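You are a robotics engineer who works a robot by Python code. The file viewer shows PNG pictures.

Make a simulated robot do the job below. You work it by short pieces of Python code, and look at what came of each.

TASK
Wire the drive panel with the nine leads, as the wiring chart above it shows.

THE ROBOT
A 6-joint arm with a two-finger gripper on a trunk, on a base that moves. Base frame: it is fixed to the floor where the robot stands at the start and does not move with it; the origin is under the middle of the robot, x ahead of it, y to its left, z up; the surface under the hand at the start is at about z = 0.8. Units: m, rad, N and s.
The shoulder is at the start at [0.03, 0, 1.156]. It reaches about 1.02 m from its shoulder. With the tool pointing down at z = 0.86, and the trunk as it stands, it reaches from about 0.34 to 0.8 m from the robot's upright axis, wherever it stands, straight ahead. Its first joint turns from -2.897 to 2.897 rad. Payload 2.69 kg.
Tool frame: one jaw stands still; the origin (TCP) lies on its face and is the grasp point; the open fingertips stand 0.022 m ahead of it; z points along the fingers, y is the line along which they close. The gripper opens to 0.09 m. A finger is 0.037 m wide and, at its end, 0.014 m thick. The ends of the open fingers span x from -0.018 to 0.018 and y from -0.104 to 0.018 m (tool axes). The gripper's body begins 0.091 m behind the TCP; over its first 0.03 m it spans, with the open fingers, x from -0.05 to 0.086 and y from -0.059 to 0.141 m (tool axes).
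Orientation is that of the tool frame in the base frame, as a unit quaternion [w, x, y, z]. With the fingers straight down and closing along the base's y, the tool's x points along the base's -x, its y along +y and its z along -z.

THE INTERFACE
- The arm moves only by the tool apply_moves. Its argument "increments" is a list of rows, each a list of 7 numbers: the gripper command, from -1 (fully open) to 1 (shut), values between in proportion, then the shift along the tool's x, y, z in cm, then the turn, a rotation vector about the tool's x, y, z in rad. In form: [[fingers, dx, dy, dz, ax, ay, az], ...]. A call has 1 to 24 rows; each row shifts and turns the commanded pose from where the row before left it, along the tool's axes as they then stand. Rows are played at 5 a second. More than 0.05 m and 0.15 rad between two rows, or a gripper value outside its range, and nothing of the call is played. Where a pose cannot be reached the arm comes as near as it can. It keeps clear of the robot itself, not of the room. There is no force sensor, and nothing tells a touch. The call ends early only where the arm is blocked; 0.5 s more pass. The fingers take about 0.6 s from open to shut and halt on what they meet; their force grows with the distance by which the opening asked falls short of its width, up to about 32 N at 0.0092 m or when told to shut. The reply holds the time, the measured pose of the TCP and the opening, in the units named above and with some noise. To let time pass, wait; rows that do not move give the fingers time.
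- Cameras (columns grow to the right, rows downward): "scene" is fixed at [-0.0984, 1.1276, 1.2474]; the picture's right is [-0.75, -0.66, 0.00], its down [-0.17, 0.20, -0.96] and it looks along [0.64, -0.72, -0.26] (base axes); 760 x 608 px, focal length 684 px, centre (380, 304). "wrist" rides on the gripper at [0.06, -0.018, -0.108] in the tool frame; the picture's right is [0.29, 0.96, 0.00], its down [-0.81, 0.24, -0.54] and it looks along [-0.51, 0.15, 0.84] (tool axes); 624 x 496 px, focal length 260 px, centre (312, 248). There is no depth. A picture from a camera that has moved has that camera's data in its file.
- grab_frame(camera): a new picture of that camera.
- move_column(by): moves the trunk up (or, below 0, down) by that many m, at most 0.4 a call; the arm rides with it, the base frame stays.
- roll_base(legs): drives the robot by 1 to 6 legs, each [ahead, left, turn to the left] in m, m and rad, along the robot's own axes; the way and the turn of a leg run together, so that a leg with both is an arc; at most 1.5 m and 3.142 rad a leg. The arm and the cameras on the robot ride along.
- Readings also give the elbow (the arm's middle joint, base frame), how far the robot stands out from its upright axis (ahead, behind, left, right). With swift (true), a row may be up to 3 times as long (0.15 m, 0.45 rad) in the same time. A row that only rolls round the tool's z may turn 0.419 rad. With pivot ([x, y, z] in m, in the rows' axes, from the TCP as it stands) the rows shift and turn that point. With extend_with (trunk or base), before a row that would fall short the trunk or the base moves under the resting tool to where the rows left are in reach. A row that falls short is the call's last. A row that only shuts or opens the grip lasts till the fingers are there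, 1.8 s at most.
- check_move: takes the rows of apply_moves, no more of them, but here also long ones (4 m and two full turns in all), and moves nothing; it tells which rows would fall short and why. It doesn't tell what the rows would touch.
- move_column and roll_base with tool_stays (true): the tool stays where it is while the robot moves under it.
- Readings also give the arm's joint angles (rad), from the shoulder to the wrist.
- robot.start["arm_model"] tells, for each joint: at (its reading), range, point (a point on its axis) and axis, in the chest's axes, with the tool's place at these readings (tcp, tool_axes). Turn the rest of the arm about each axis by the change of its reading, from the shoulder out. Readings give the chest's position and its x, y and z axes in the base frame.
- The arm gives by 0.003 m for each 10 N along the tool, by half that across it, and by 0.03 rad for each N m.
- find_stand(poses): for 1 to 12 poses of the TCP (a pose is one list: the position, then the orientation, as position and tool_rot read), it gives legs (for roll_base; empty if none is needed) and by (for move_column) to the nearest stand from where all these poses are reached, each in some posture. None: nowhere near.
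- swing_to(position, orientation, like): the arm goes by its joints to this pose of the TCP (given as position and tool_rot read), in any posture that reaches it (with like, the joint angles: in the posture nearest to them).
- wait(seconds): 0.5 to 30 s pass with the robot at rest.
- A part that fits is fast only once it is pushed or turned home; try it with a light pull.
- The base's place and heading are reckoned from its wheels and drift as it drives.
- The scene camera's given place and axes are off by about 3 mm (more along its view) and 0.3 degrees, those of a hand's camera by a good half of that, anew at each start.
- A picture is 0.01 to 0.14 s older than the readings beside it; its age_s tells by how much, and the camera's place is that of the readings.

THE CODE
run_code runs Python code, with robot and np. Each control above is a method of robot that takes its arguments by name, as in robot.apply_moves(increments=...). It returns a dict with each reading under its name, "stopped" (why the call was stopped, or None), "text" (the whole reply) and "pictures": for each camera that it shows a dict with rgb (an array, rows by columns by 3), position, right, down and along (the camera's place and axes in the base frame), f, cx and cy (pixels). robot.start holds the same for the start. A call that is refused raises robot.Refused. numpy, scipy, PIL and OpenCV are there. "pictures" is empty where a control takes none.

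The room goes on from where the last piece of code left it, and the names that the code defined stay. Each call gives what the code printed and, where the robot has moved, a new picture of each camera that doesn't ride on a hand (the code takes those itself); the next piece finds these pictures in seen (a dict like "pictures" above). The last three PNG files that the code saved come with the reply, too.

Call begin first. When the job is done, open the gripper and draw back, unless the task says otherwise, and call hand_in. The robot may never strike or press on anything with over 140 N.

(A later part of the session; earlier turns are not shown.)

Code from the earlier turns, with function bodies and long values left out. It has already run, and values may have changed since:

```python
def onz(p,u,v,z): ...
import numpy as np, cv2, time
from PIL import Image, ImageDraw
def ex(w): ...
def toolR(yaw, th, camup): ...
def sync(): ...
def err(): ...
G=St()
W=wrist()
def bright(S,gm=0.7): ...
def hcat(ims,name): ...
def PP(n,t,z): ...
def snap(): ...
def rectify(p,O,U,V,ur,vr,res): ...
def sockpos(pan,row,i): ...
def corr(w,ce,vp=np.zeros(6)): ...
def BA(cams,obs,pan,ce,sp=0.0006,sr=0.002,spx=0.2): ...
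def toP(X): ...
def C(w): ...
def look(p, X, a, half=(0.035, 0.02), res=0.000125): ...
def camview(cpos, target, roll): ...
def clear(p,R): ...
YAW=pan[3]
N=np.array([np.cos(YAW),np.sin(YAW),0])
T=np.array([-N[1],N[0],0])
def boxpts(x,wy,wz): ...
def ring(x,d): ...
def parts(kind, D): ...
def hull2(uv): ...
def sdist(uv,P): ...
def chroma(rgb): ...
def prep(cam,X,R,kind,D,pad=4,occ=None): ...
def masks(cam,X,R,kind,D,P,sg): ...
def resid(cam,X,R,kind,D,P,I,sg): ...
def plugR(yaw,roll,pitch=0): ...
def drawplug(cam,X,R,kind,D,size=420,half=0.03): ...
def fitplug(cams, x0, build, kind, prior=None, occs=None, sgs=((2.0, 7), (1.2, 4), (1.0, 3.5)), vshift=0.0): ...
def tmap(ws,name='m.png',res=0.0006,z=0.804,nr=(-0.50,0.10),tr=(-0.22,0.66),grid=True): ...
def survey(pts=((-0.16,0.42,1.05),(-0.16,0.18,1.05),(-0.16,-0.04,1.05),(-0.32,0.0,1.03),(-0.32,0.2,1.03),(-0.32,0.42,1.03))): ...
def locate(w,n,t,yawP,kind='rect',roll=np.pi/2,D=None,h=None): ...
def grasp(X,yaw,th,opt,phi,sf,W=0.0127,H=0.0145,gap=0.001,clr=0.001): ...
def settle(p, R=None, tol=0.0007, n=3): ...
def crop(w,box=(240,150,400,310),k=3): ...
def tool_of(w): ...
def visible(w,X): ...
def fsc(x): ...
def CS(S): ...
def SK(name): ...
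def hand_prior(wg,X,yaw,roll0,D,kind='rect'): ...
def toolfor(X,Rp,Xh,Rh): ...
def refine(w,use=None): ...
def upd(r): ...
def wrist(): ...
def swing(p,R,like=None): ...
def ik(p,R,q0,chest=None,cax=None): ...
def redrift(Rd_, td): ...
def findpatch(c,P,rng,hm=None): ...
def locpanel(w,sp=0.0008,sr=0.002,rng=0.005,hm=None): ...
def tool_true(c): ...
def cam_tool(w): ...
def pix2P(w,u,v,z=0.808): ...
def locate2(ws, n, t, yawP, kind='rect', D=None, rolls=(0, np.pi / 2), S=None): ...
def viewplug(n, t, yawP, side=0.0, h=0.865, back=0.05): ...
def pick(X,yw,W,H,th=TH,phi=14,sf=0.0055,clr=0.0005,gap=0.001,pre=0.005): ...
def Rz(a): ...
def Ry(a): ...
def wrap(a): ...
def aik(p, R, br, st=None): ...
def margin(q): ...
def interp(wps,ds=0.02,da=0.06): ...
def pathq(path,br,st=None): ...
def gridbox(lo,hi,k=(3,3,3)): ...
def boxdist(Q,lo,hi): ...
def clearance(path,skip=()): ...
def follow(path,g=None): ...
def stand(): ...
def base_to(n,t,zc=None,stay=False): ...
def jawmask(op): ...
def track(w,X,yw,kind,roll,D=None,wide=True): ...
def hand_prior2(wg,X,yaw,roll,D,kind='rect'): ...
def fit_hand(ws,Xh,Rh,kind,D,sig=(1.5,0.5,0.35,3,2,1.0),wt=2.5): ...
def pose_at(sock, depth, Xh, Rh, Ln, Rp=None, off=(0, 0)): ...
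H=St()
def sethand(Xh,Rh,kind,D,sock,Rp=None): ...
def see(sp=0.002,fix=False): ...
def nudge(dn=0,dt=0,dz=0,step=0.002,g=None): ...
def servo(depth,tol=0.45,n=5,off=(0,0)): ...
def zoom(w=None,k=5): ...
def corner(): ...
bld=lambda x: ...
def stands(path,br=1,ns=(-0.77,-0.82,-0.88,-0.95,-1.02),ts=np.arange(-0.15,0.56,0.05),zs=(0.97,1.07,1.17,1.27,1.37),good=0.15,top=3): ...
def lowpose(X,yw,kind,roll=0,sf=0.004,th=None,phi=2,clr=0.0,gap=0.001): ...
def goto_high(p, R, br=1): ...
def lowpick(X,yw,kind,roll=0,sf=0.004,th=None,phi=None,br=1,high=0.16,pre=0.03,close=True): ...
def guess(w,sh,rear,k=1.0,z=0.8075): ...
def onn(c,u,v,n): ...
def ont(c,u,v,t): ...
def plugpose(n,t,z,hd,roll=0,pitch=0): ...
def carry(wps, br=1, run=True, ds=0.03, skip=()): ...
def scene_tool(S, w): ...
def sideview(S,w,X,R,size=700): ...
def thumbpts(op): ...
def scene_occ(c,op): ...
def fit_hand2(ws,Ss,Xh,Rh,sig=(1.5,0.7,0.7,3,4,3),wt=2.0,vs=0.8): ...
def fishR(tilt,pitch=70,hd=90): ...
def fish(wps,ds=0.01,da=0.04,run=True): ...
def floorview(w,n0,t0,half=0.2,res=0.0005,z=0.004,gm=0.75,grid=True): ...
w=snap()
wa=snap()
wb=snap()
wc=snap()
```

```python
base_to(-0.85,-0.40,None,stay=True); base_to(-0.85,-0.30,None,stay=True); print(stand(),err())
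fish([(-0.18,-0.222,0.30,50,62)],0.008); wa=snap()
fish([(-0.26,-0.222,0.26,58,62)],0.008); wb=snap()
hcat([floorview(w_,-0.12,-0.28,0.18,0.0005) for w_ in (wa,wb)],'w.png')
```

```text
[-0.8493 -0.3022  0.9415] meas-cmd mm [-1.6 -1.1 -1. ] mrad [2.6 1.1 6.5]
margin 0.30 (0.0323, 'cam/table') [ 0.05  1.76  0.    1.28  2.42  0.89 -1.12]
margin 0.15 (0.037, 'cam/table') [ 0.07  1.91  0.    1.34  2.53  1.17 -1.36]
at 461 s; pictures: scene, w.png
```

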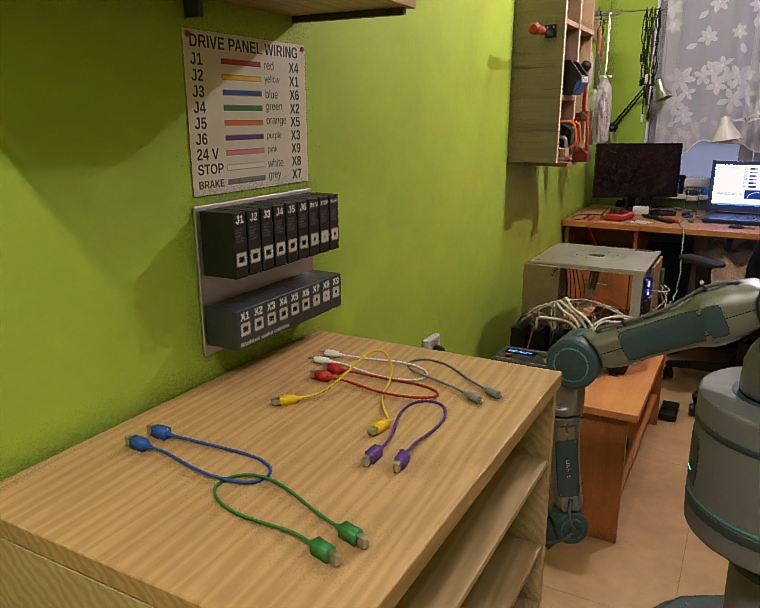

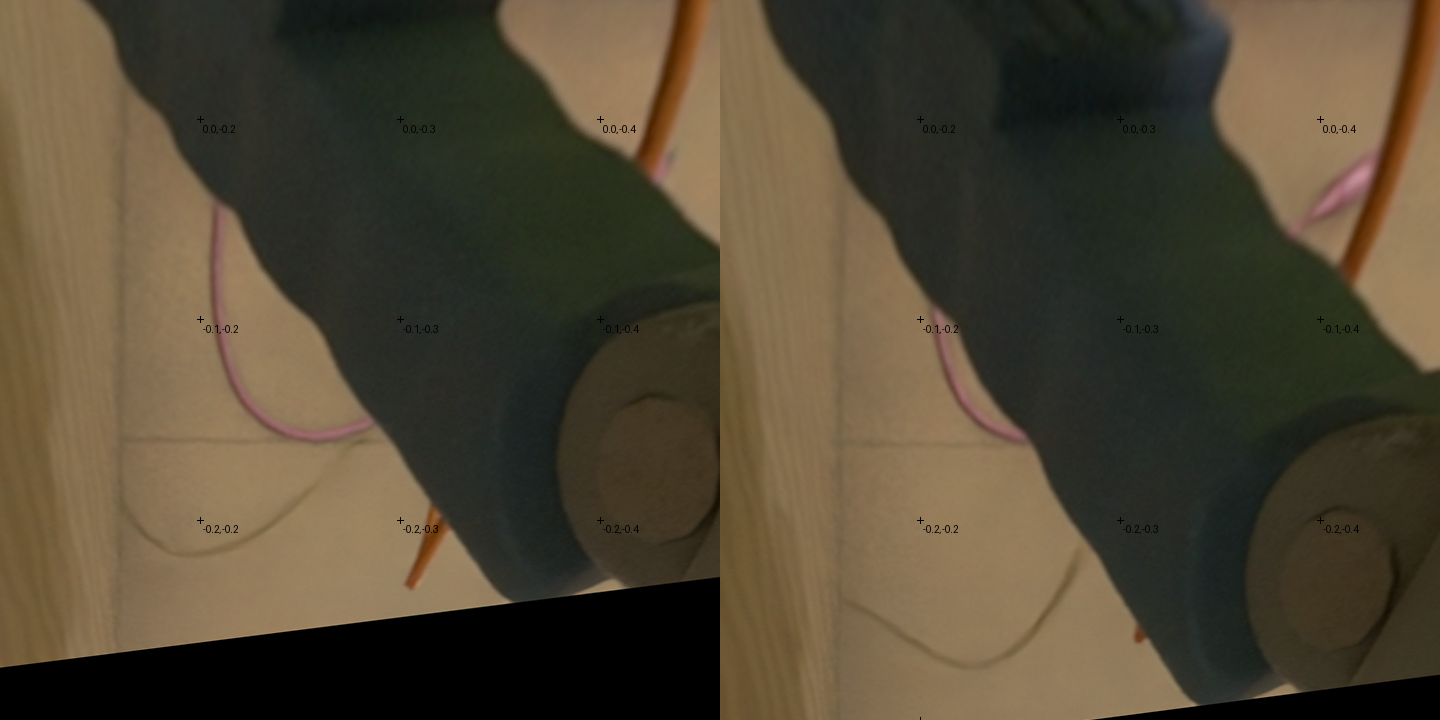

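```python
def fishR(tilt,pitch=70,roll=0,hd=90): return ex(-T*np.radians(tilt))@toolR(YAW+np.radians(hd),np.radians(pitch),True)@ex([0,0,np.radians(roll)])
fish([(-0.28,-0.232,0.26,58,64,-32)],0.008,0.06); wa=snap()
hcat([crop(bright(wa),(0,0,360,290),2.4),floorview(wa,-0.12,-0.28,0.18,0.0005)],'w.png')
```

```text
margin 0.14 (0.0199, 'block/table') [ 0.07  1.92  0.    1.39  2.57  1.22 -1.97]
at 464 s; pictures: scene, w.png
```

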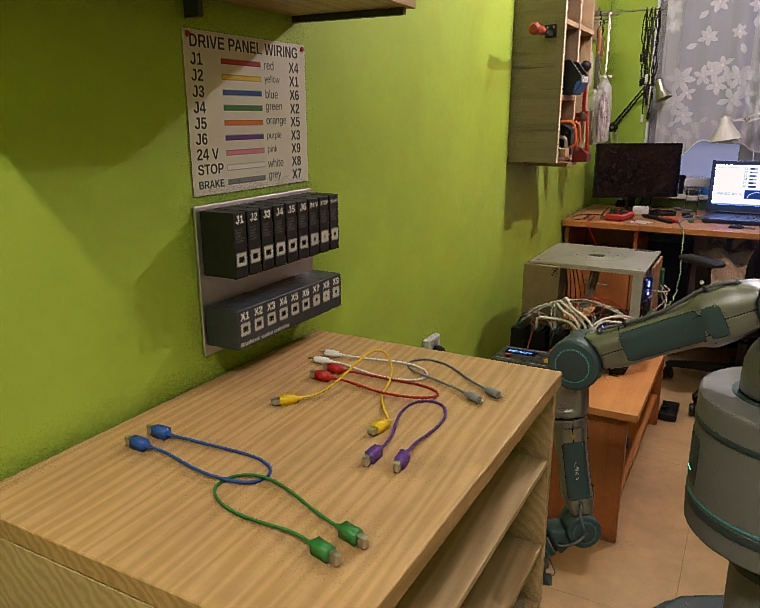

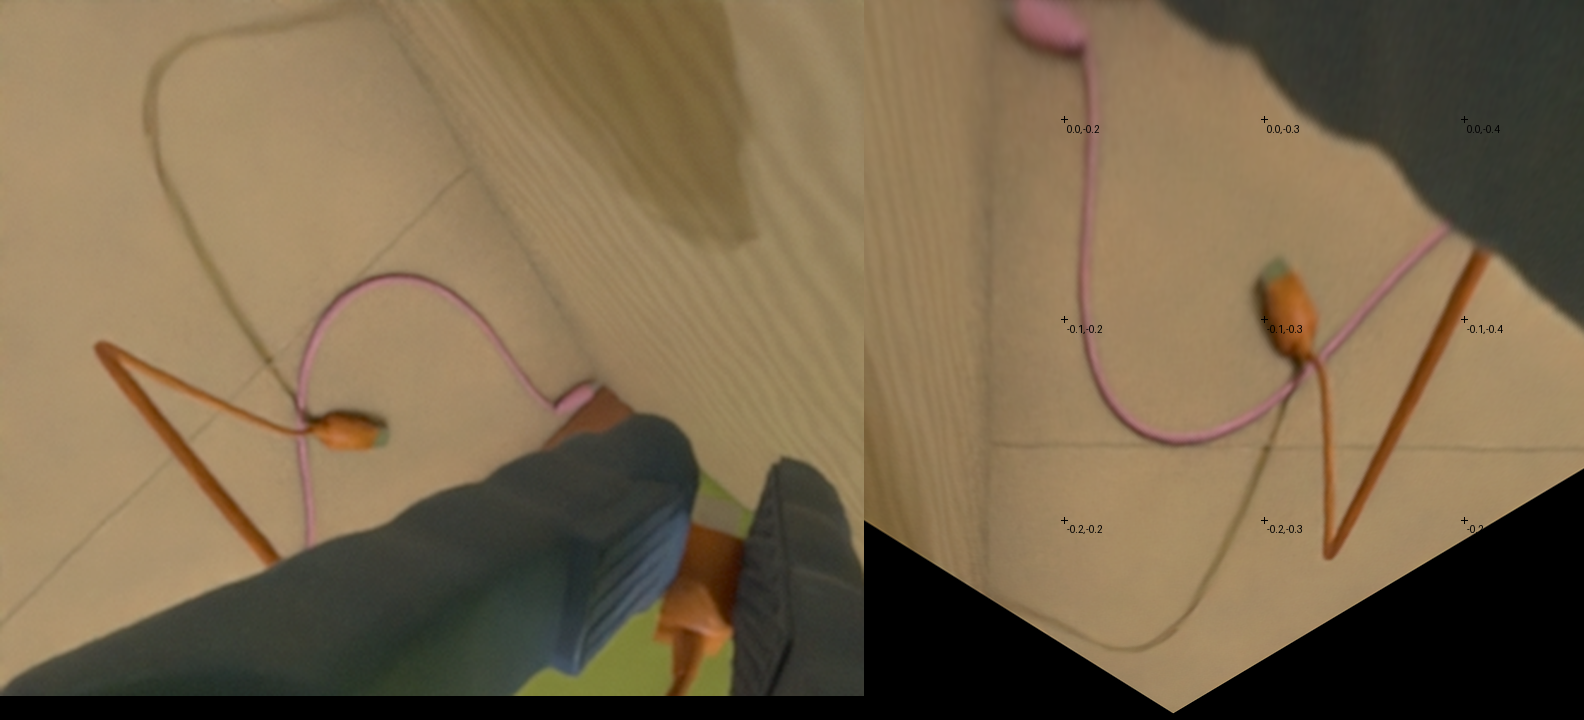

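```python
def back(d,dt=0.0):
    v=G.cax.T@(-N*d+T*dt); r=upd(robot.roll_base(legs=[[float(v[0]),float(v[1]),0.0]])); 
    if r['stopped']: print(r['text'])
    sync()
vs=[]
for i in range(3):
    back(0.035); vs.append(snap())
print(stand(),toP(G.p))
hcat([floorview(w_,-0.13,-0.29,0.15,0.0005) for w_ in vs],'w.png')
```

```text
[-0.955  -0.3026  0.9404] [-0.4076 -0.2315  0.2732]
at 467 s; pictures: scene, w.png
```

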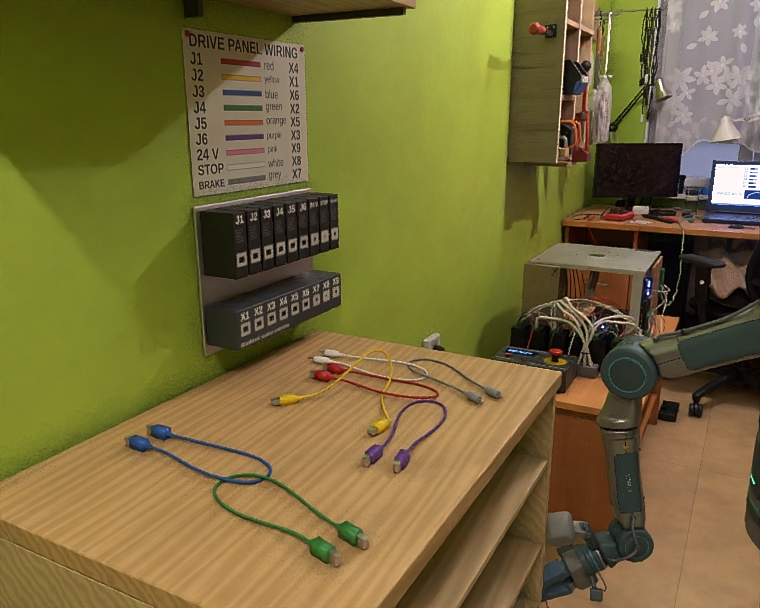

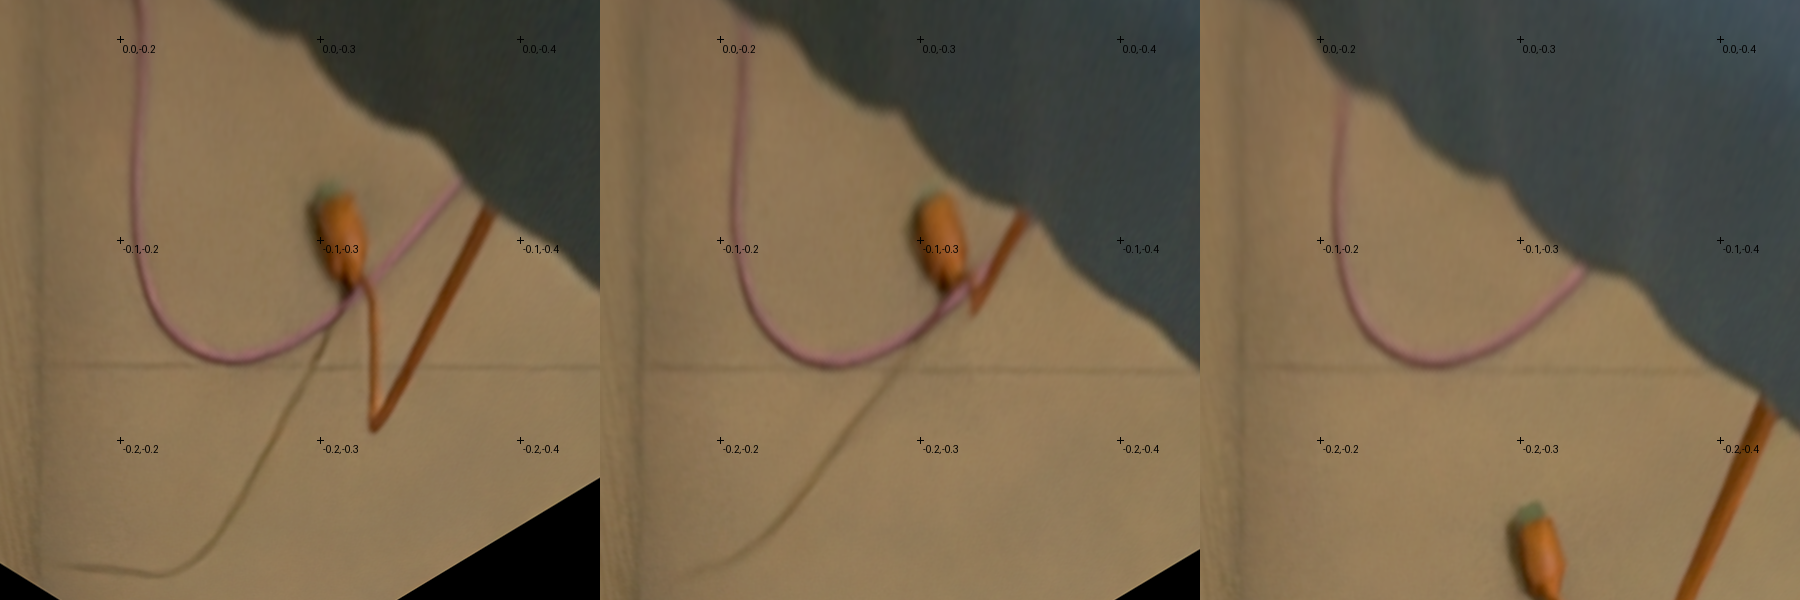

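```python
fish([(-0.30,-0.232,0.42,48,64,-20),(-0.26,-0.232,0.48,44,66,-10)],0.01,0.05)
base_to(-0.80,-0.33,0.932,stay=True); print(stand())
fish([(-0.04,-0.232,0.47,40,68,-8)],0.008); upd(robot.wait(seconds=4)); wa=snap()
fish([(-0.04,-0.232,0.40,40,68,-8)],0.006); wb=snap()
fish([(-0.06,-0.232,0.365,42,66,-15)],0.005); wc=snap()
hcat([floorview(w_,-0.08,-0.28,0.15,0.0005) for w_ in (wa,wb,wc)],'w.png')
```

```text
margin 0.14 (0.0223, 'block/table') [ 0.03  1.27  0.    1.69  2.42  0.72 -1.2 ]
[-0.7985 -0.3295  0.9399]
margin 0.20 (0.031, 'cam/table') [-0.03  1.33  0.    1.43  2.27  0.49 -0.88]
margin 0.39 (0.031, 'cam/table') [-0.04  1.5   0.    1.27  2.29  0.5  -0.9 ]
margin 0.40 (0.031, 'cam/table') [-0.02  1.59  0.    1.26  2.34  0.6  -1.12]
at 496 s; pictures: scene, w.png
```

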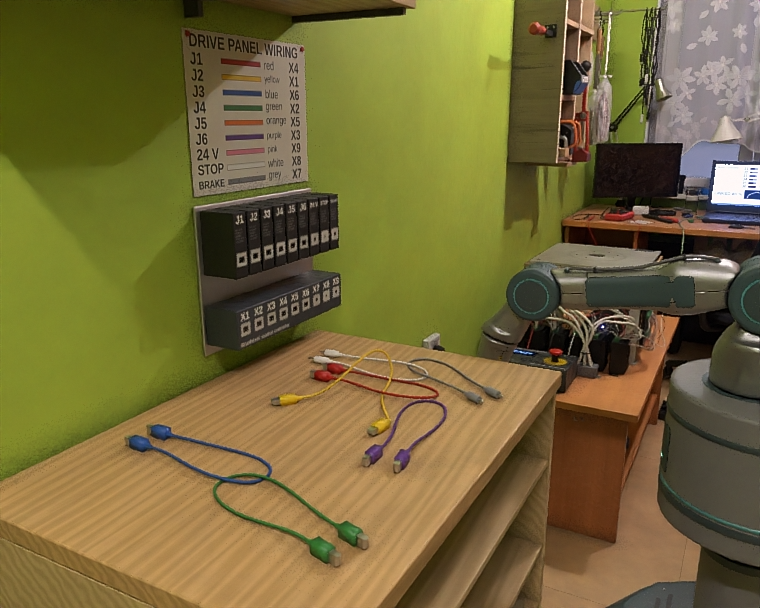

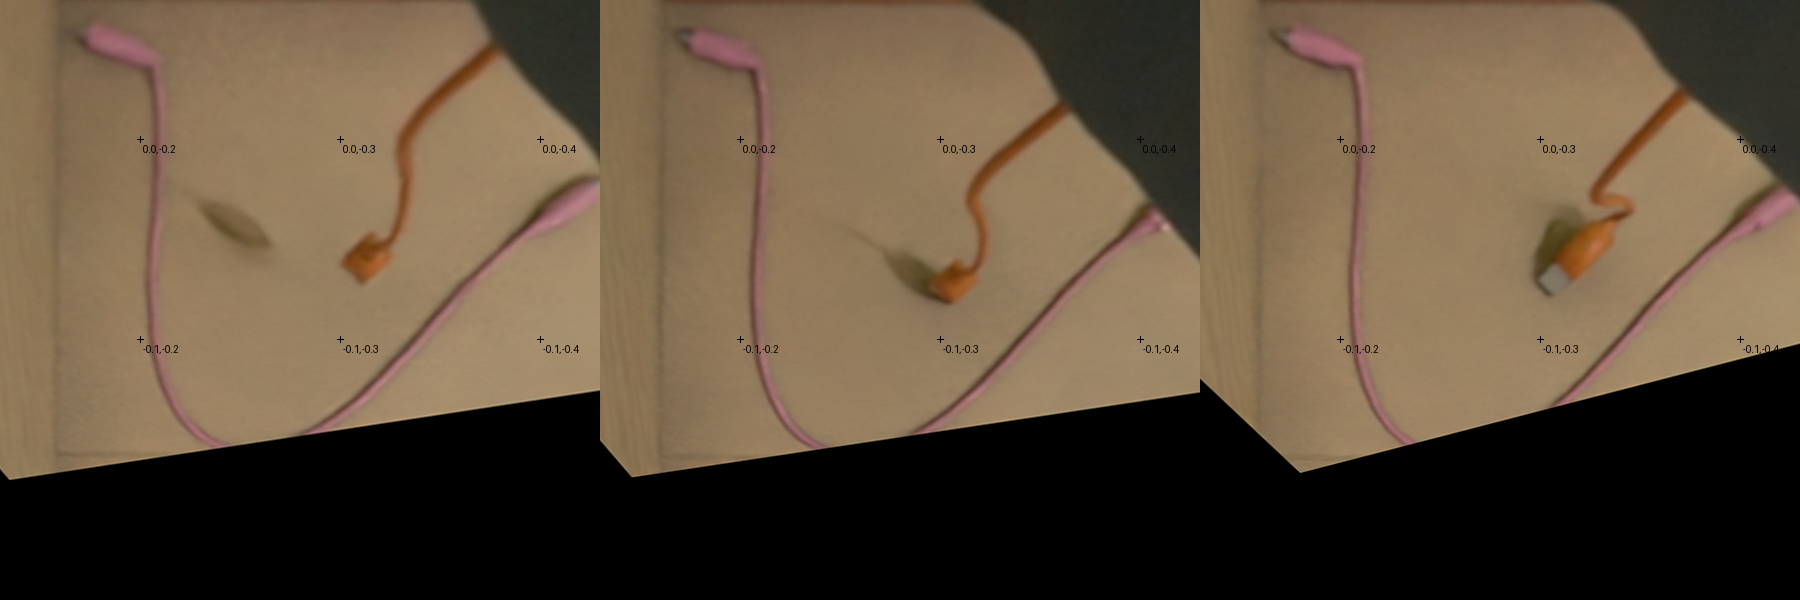

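```python
fish([(-0.04,-0.232,0.48,40,68,-8)],0.008)
fish([(0.0,-0.235,0.48,0,45,0,25)],0.008); upd(robot.wait(seconds=5))
fish([(0.0,-0.235,0.425,0,45,0,25)],0.005)
fish([(-0.05,-0.235,0.40,0,45,0,25),(-0.10,-0.235,0.35,0,45,0,30),(-0.17,-0.235,0.29,0,45,0,35)],0.005)
fish([(-0.24,-0.235,0.26,54,62,-28)],0.006,0.05); wa=snap()
hcat([crop(bright(wa),(0,0,360,290),2.4),floorview(wa,-0.12,-0.28,0.18,0.0005)],'w.png')
```

```text
margin 0.39 (0.031, 'cam/table') [-0.04  1.31  0.    1.45  2.26  0.49 -0.88]
margin 0.29 (0.0238, 'cam/table') [-0.04  1.36  0.    1.29  2.29  0.39  0.52]
margin 0.29 (0.0313, 'finger/wall') [-0.04  1.49  0.    1.17  2.3   0.39  0.5 ]
margin 0.29 (0.0313, 'finger/wall') [0.01 1.69 0.   1.39 2.47 0.74 0.05]
margin 0.17 (0.0318, 'cam/table') [ 0.03  1.89  0.    1.43  2.57  1.18 -1.85]
at 534 s; pictures: scene, w.png
```

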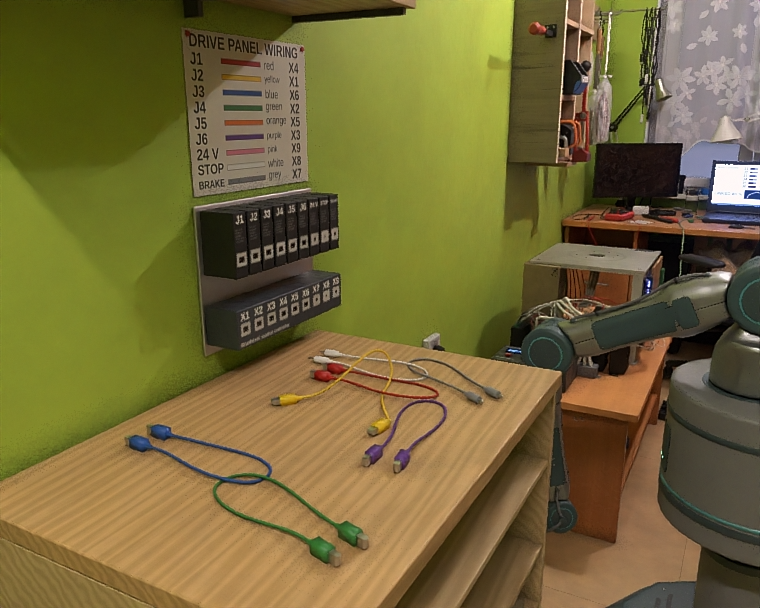

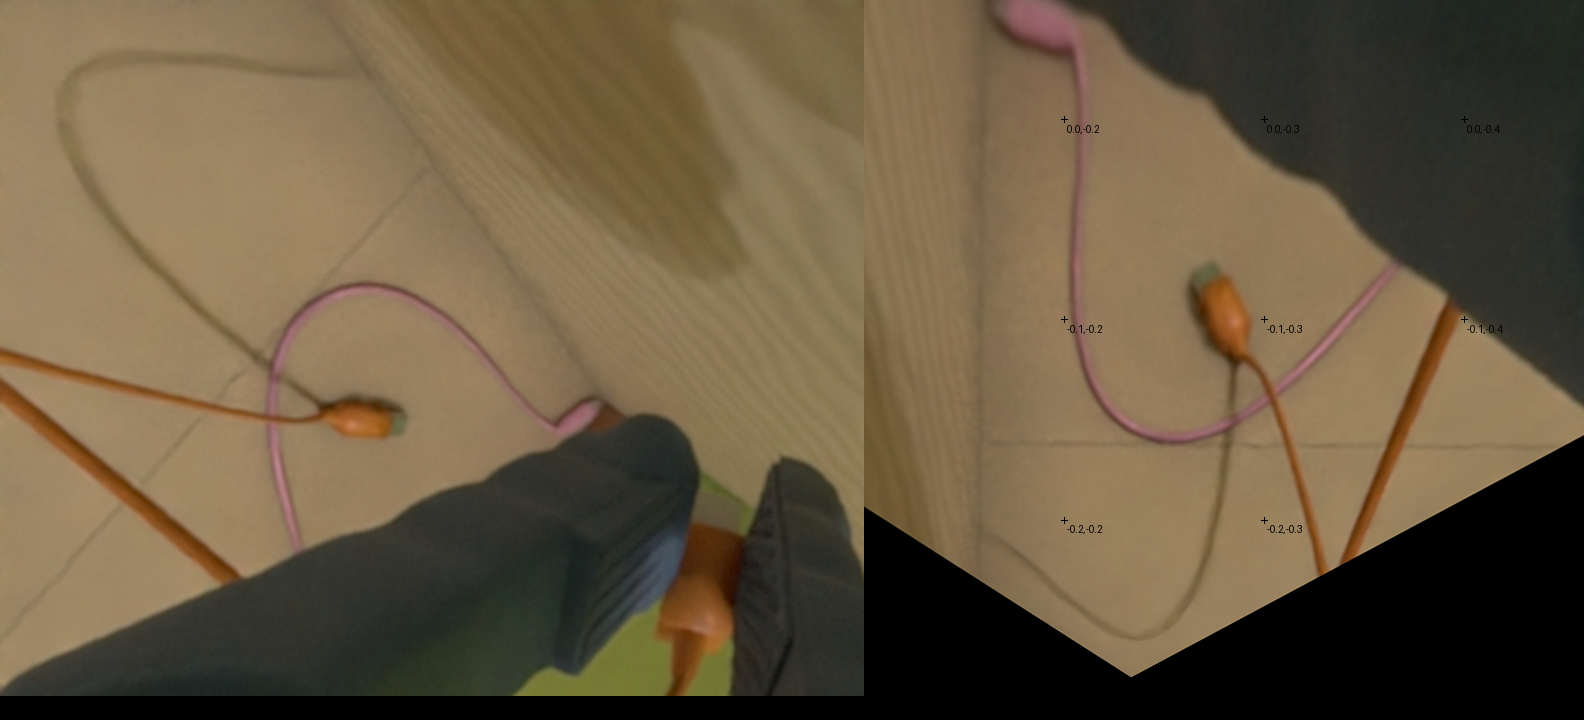

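```python
print(G.r['trunk travel left (down, up)'])
upd(robot.move_column(by=-0.008,tool_stays=True)); print(G.chest,G.r['trunk travel left (down, up)'])
for z in (0.10,0.09,0.085):
    fish([(-0.33,-0.25,0.20,25,70,0,100),(-0.40,-0.25,z,0,78,0,108)],0.008,0.04,run=False)
```

```text
[-0.01, 0.53]
[ 0.1332 -0.1971  0.9342] [-0.002, 0.538]
margin 0.07 (0.0248, 'cam/table') [-0.12  1.99  0.    1.15  1.36  0.21 -0.  ]
margin 0.04 (0.0248, 'cam/table') [-0.12  2.02  0.    1.1   1.29  0.21  0.08]
margin 0.02 (0.0248, 'cam/table') [-0.12  2.04  0.    1.07  1.25  0.22  0.12]
at 535 s; pictures: scene
```

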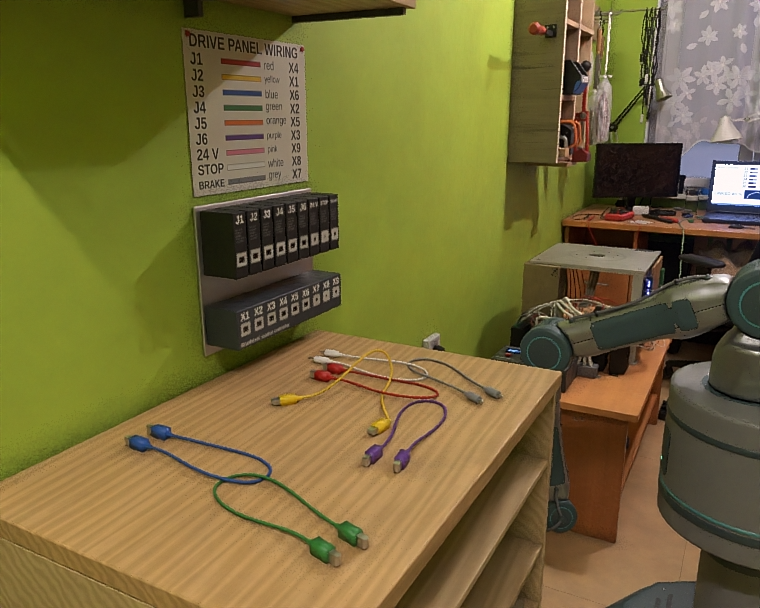

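```python
fish([(-0.33,-0.25,0.20,25,70,0,100),(-0.39,-0.25,0.09,0,78,0,108)],0.007,0.04); print(err(),G.q); wa=snap()
hcat([crop(bright(wa),(280,150,624,450),2.4),floorview(wa,-0.17,-0.28,0.18,0.0005)],'w.png')
```

```text
margin 0.03 (0.0248, 'cam/table') [-0.12  2.03  0.    1.07  1.16  0.22  0.2 ]
meas-cmd mm [ 0.7 -0.3  3.9] mrad [ 1.8 -3.3  1.6] [-0.119  2.014  0.     1.089  1.218  0.218  0.143]
at 543 s; pictures: scene, w.png
```

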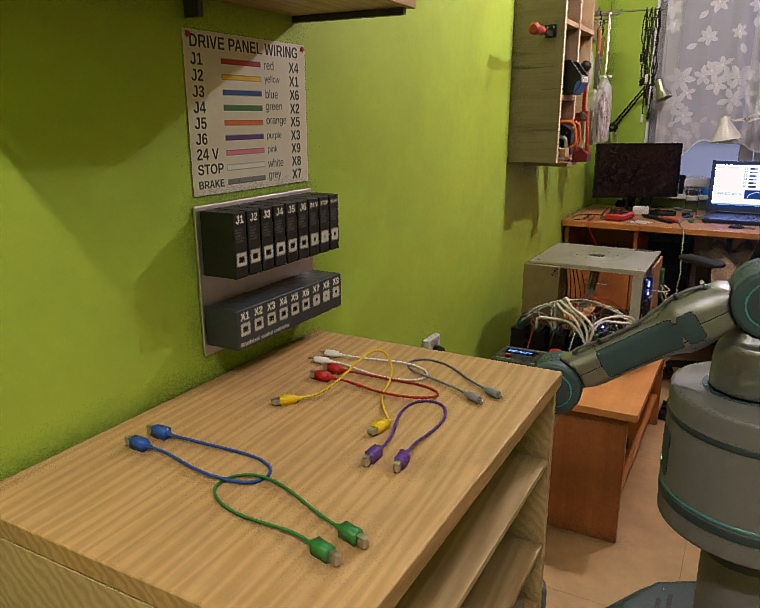

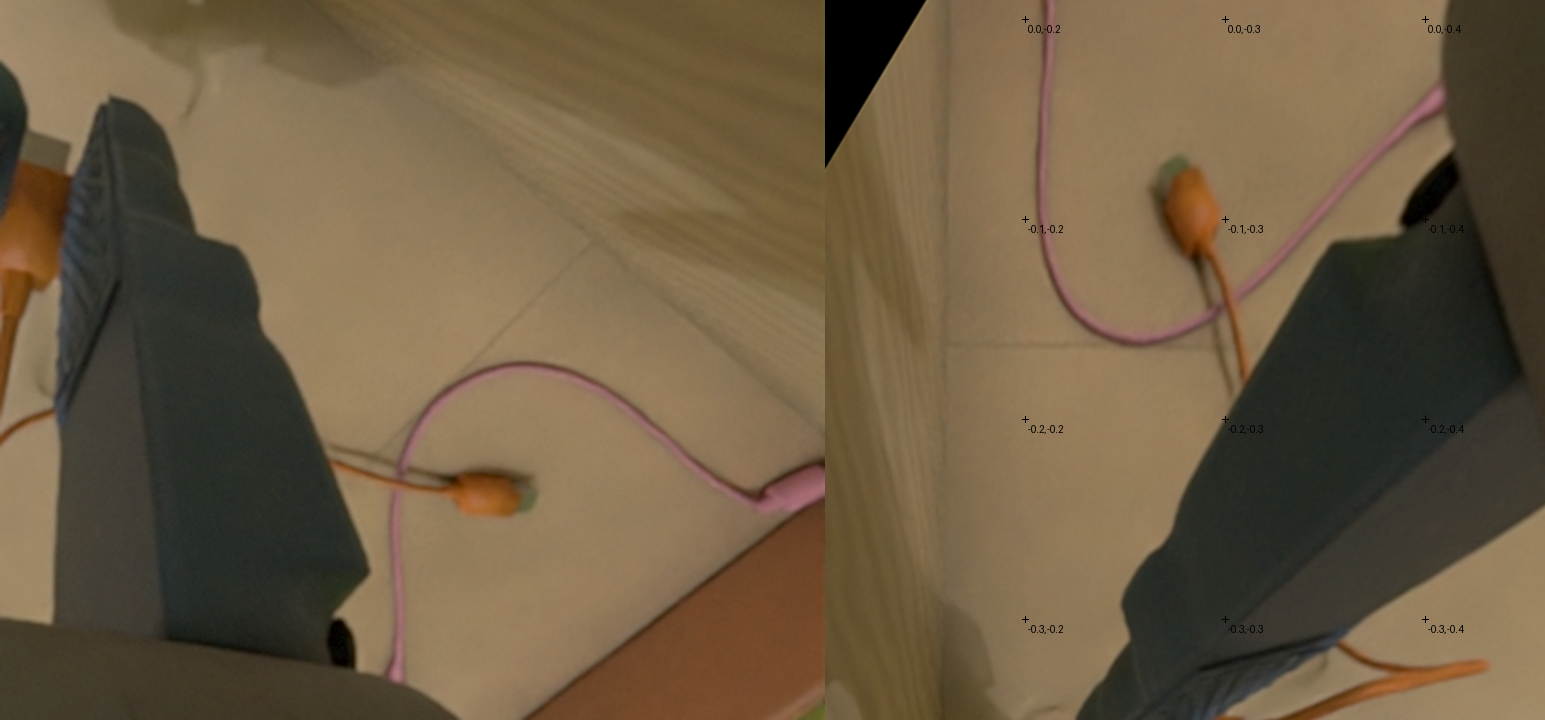

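```python
back(0.04); vs=[]
for i in range(9):
    back(0.01)
    if i%3==2: vs.append(snap())
print(stand(),toP(G.p),G.open)
hcat([floorview(w_,-0.15,-0.28,0.15,0.0005) for w_ in vs],'w.png')
```

```text
[-0.9285 -0.3277  0.934 ] [-0.5133 -0.2395  0.1181] 0.0137
at 552 s; pictures: scene, w.png
```

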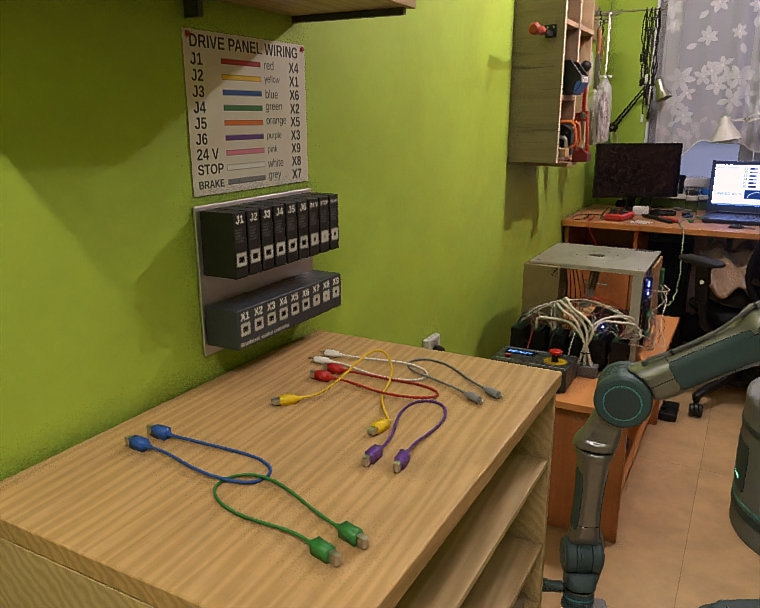

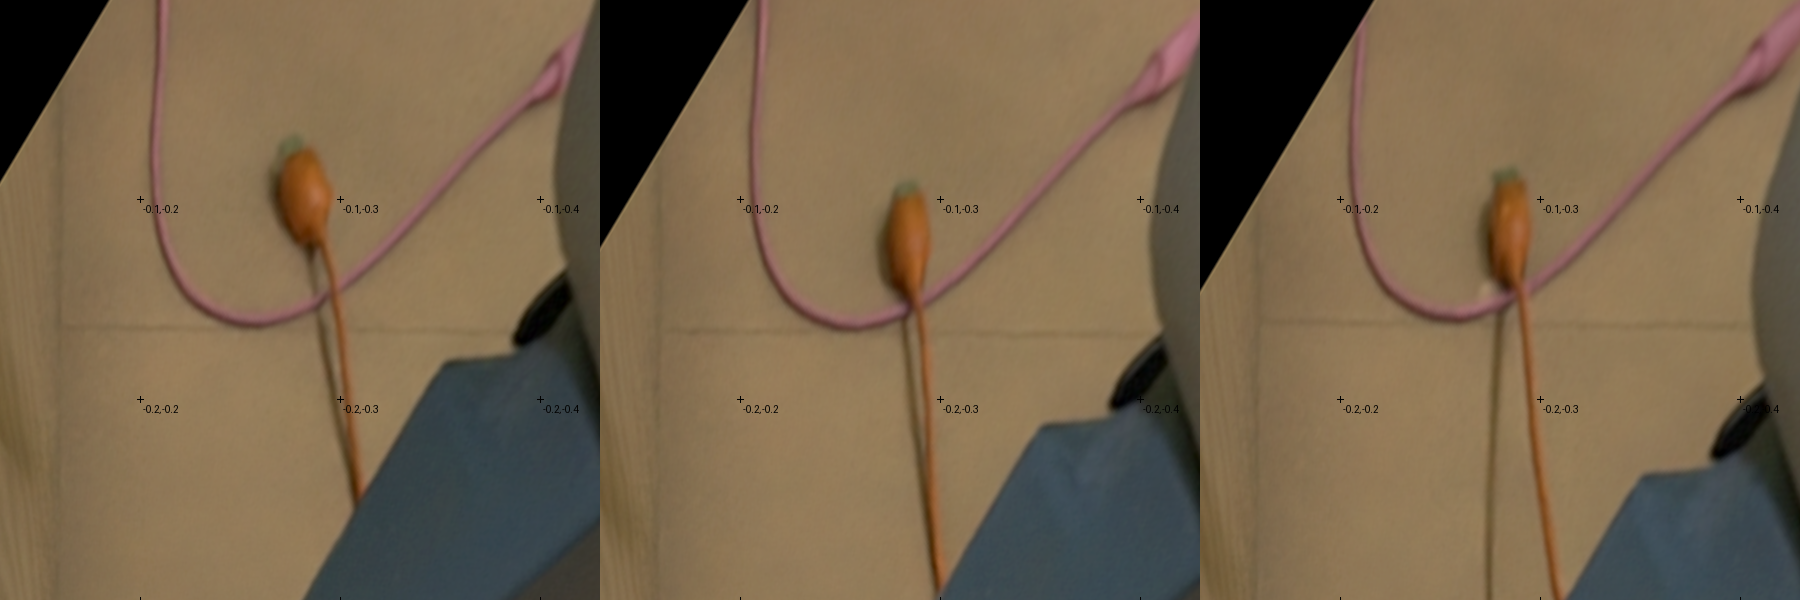

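```python
vs=[]
for i in range(8):
    back(0.006)
    if i%2==1: vs.append(snap())
print(toP(G.p),G.open)
hcat([floorview(w_,-0.17,-0.28,0.12,0.0005) for w_ in vs],'w.png')
```

```text
[-0.5587 -0.2399  0.1172] 0.0137
at 564 s; pictures: scene, w.png
```

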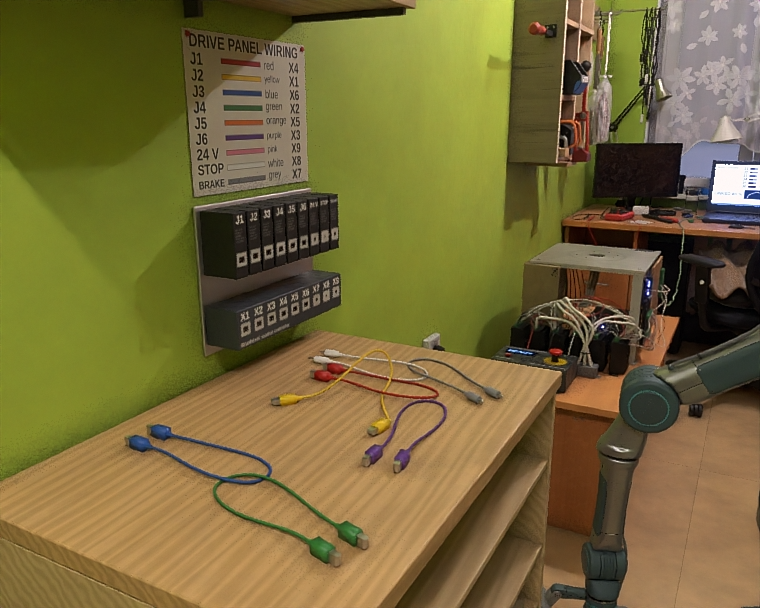

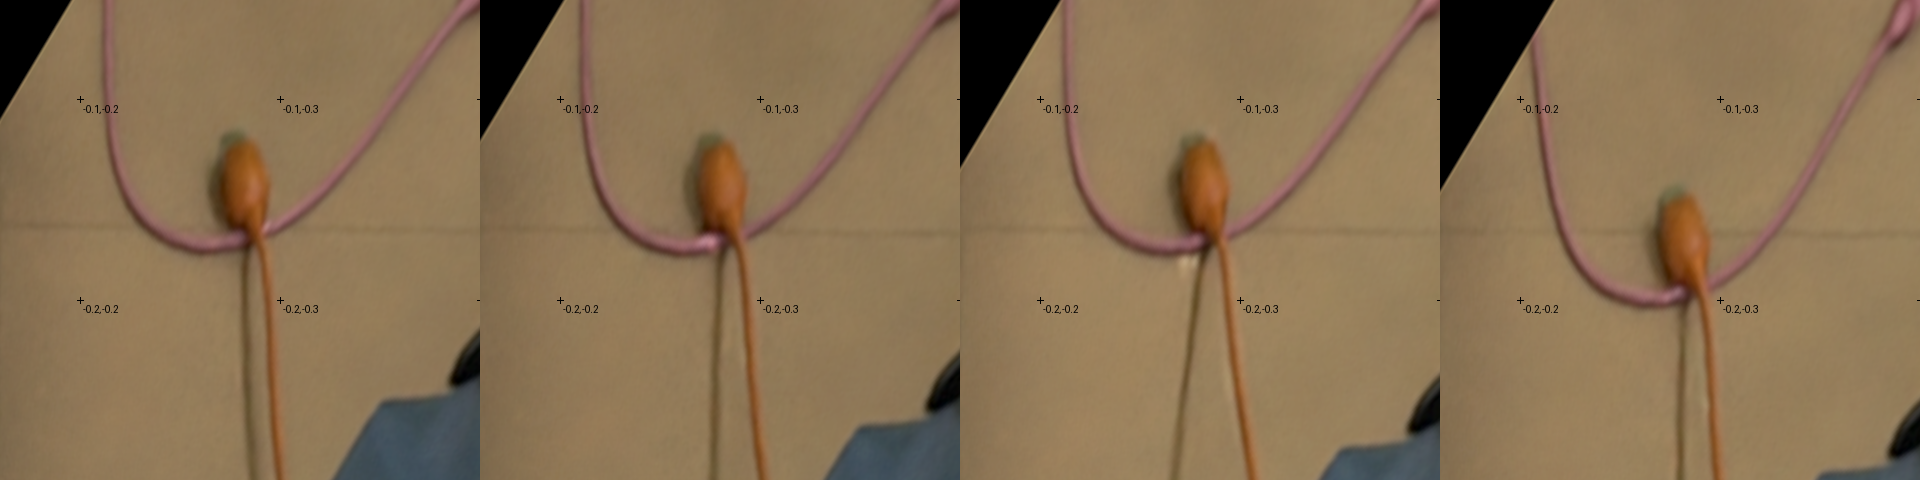

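```python
vs=[]
for i in range(7): back(0.007)
vs.append(snap()); p0=toP(G.cp+G.cR@H.X); print(p0)
fish([(p0[0],-0.265,0.15,0,78,0,108)],0.003,0.02); vs.append(snap())
fish([(p0[0]+0.008,-0.275,0.20,0,78,0,108)],0.003,0.02); vs.append(snap())
hcat([crop(bright(w_),(400,220,624,440),2.8) for w_ in vs],'w.png')
```

```text
[-0.6137 -0.2457  0.0928]
margin 0.04 (0.0283, 'block/table') [-0.07  1.85  0.    1.33  1.51  0.2  -0.2 ]
margin 0.10 (0.0456, 'block/table') [-0.05  1.72  0.    1.48  1.6   0.2  -0.32]
at 580 s; pictures: scene, w.png
```

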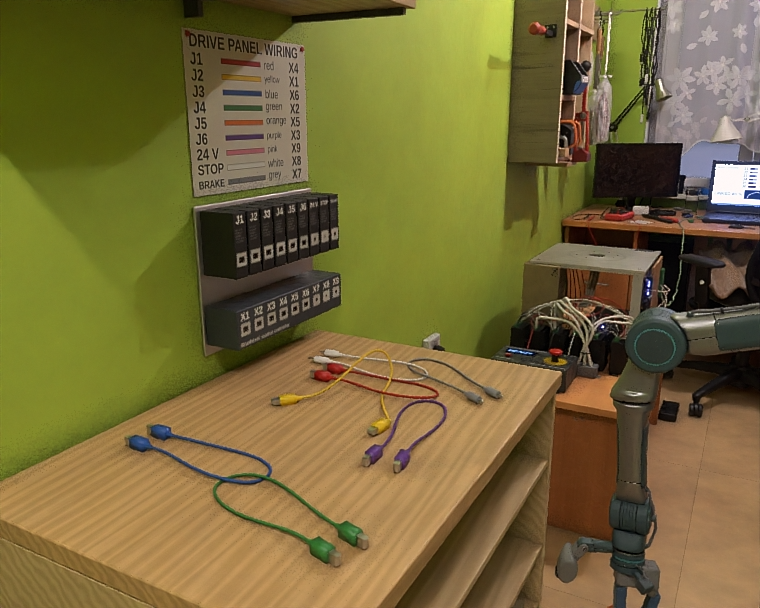

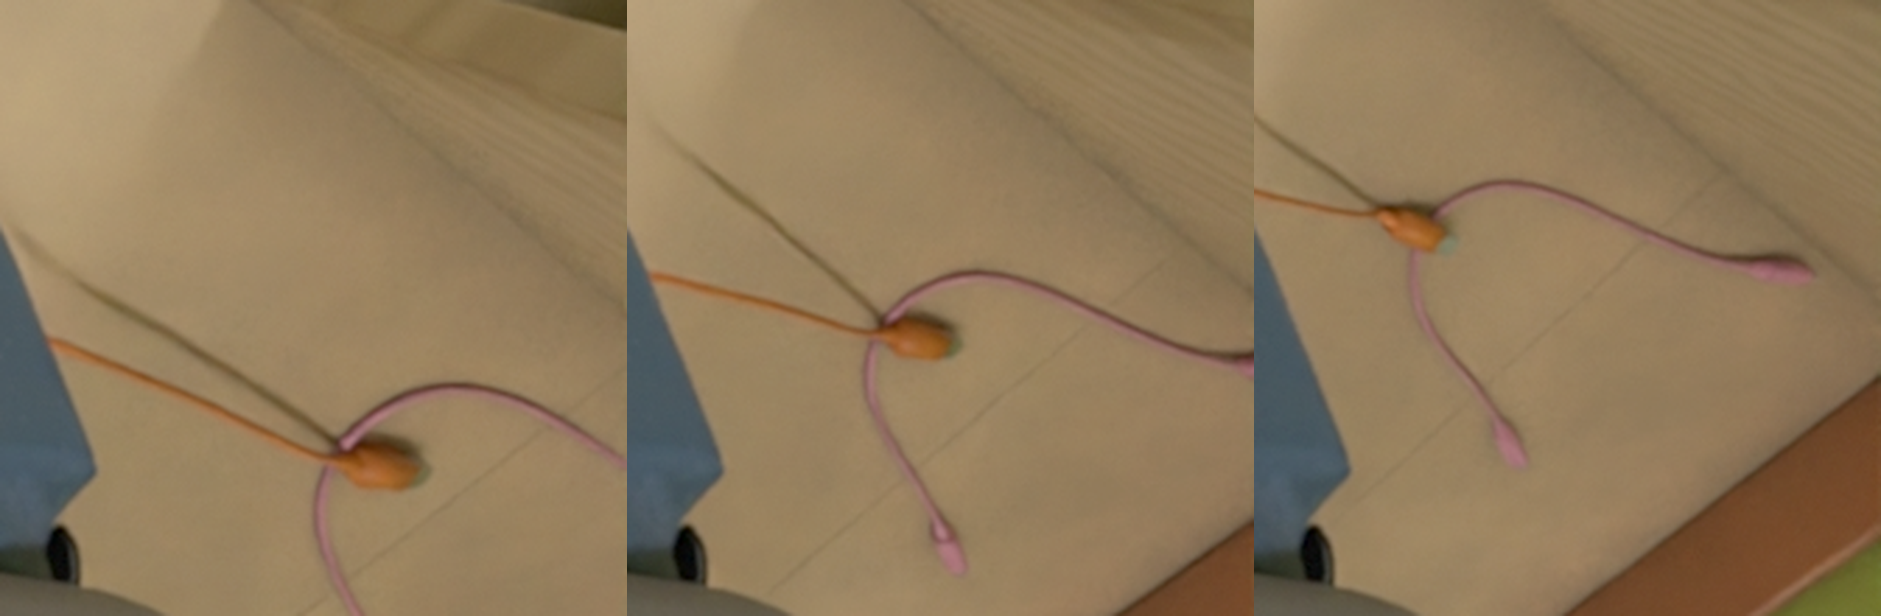

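```python
for nm,u,v in (('back wall',1050,400),('back wall2',1225,20),('bin',905,465),('bench leg',430,535)):
    print(nm,toP(onz(W,u/2,v/2,0.0)))
fish([(-0.52,-0.28,0.33,30,70,-10,100),(-0.40,-0.28,0.45,40,68,-15,90)],0.008,0.04)
base_to(-0.85,-0.30,None,stay=True)
fish([(-0.16,-0.245,0.48,38,68,-12)],0.008); upd(robot.wait(seconds=4)); wa=snap()
hcat([crop(bright(wa),(0,0,360,290),2.4),floorview(wa,-0.2,-0.28,0.18,0.0005)],'w.png')
```

```text
back wall [-1.7979  0.9244  0.    ]
back wall2 [-1.7963  0.1676  0.    ]
bin [-1.4701  1.1217 -0.    ]
bench leg [-0.0574  1.3728  0.    ]
margin 0.10 (0.0536, 'block/table') [ 0.07  1.27  0.    1.86  2.49  0.78 -1.41]
margin 0.30 (0.0446, 'cam/table') [ 0.05  1.23  0.    1.7   2.31  0.59 -1.1 ]
at 606 s; pictures: scene, w.png
```

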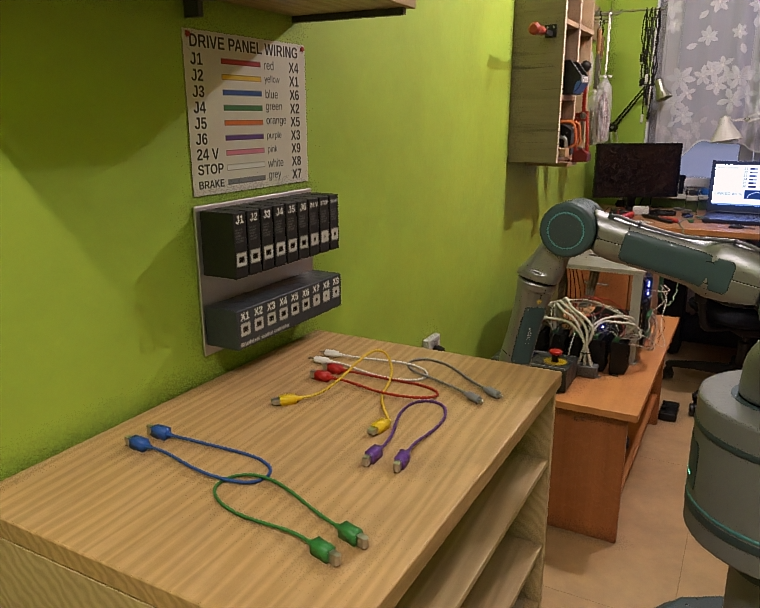

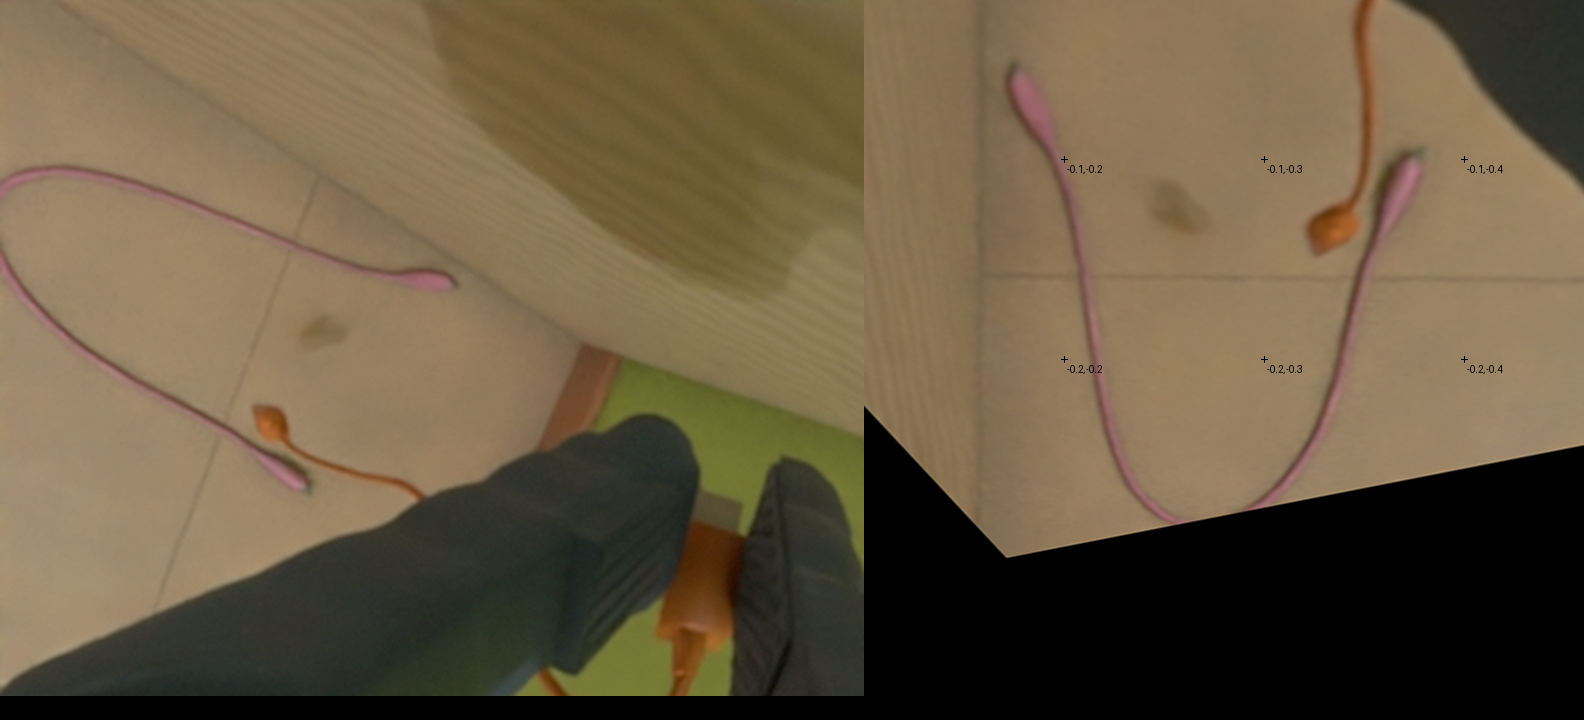

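```python
fish([(-0.10,-0.235,0.48,0,45,0,25)],0.008); upd(robot.wait(seconds=4))
fish([(-0.10,-0.235,0.425,0,45,0,25)],0.005)
fish([(-0.15,-0.235,0.40,0,45,0,25),(-0.20,-0.235,0.35,0,45,0,30),(-0.27,-0.235,0.29,0,45,0,35)],0.005)
fish([(-0.36,-0.25,0.22,20,65,0,85),(-0.44,-0.25,0.10,0,78,0,108)],0.007,0.04); wa=snap(); print(G.open)
hcat([crop(bright(wa),(280,150,624,450),2.4),floorview(wa,-0.25,-0.28,0.18,0.0005)],'w.png')
```

```text
margin 0.40 (0.0318, 'cam/table') [0.02 1.28 0.   1.51 2.41 0.5  0.33]
margin 0.40 (0.0349, 'thumb/table') [0.02 1.41 0.   1.4  2.43 0.51 0.3 ]
margin 0.30 (0.0349, 'thumb/table') [ 0.09  1.66  0.    1.55  2.47  0.84 -0.06]
margin 0.06 (0.0248, 'cam/table') [-0.04  2.    0.    1.12  1.17  0.22  0.11]
0.0137
at 646 s; pictures: scene, w.png
```

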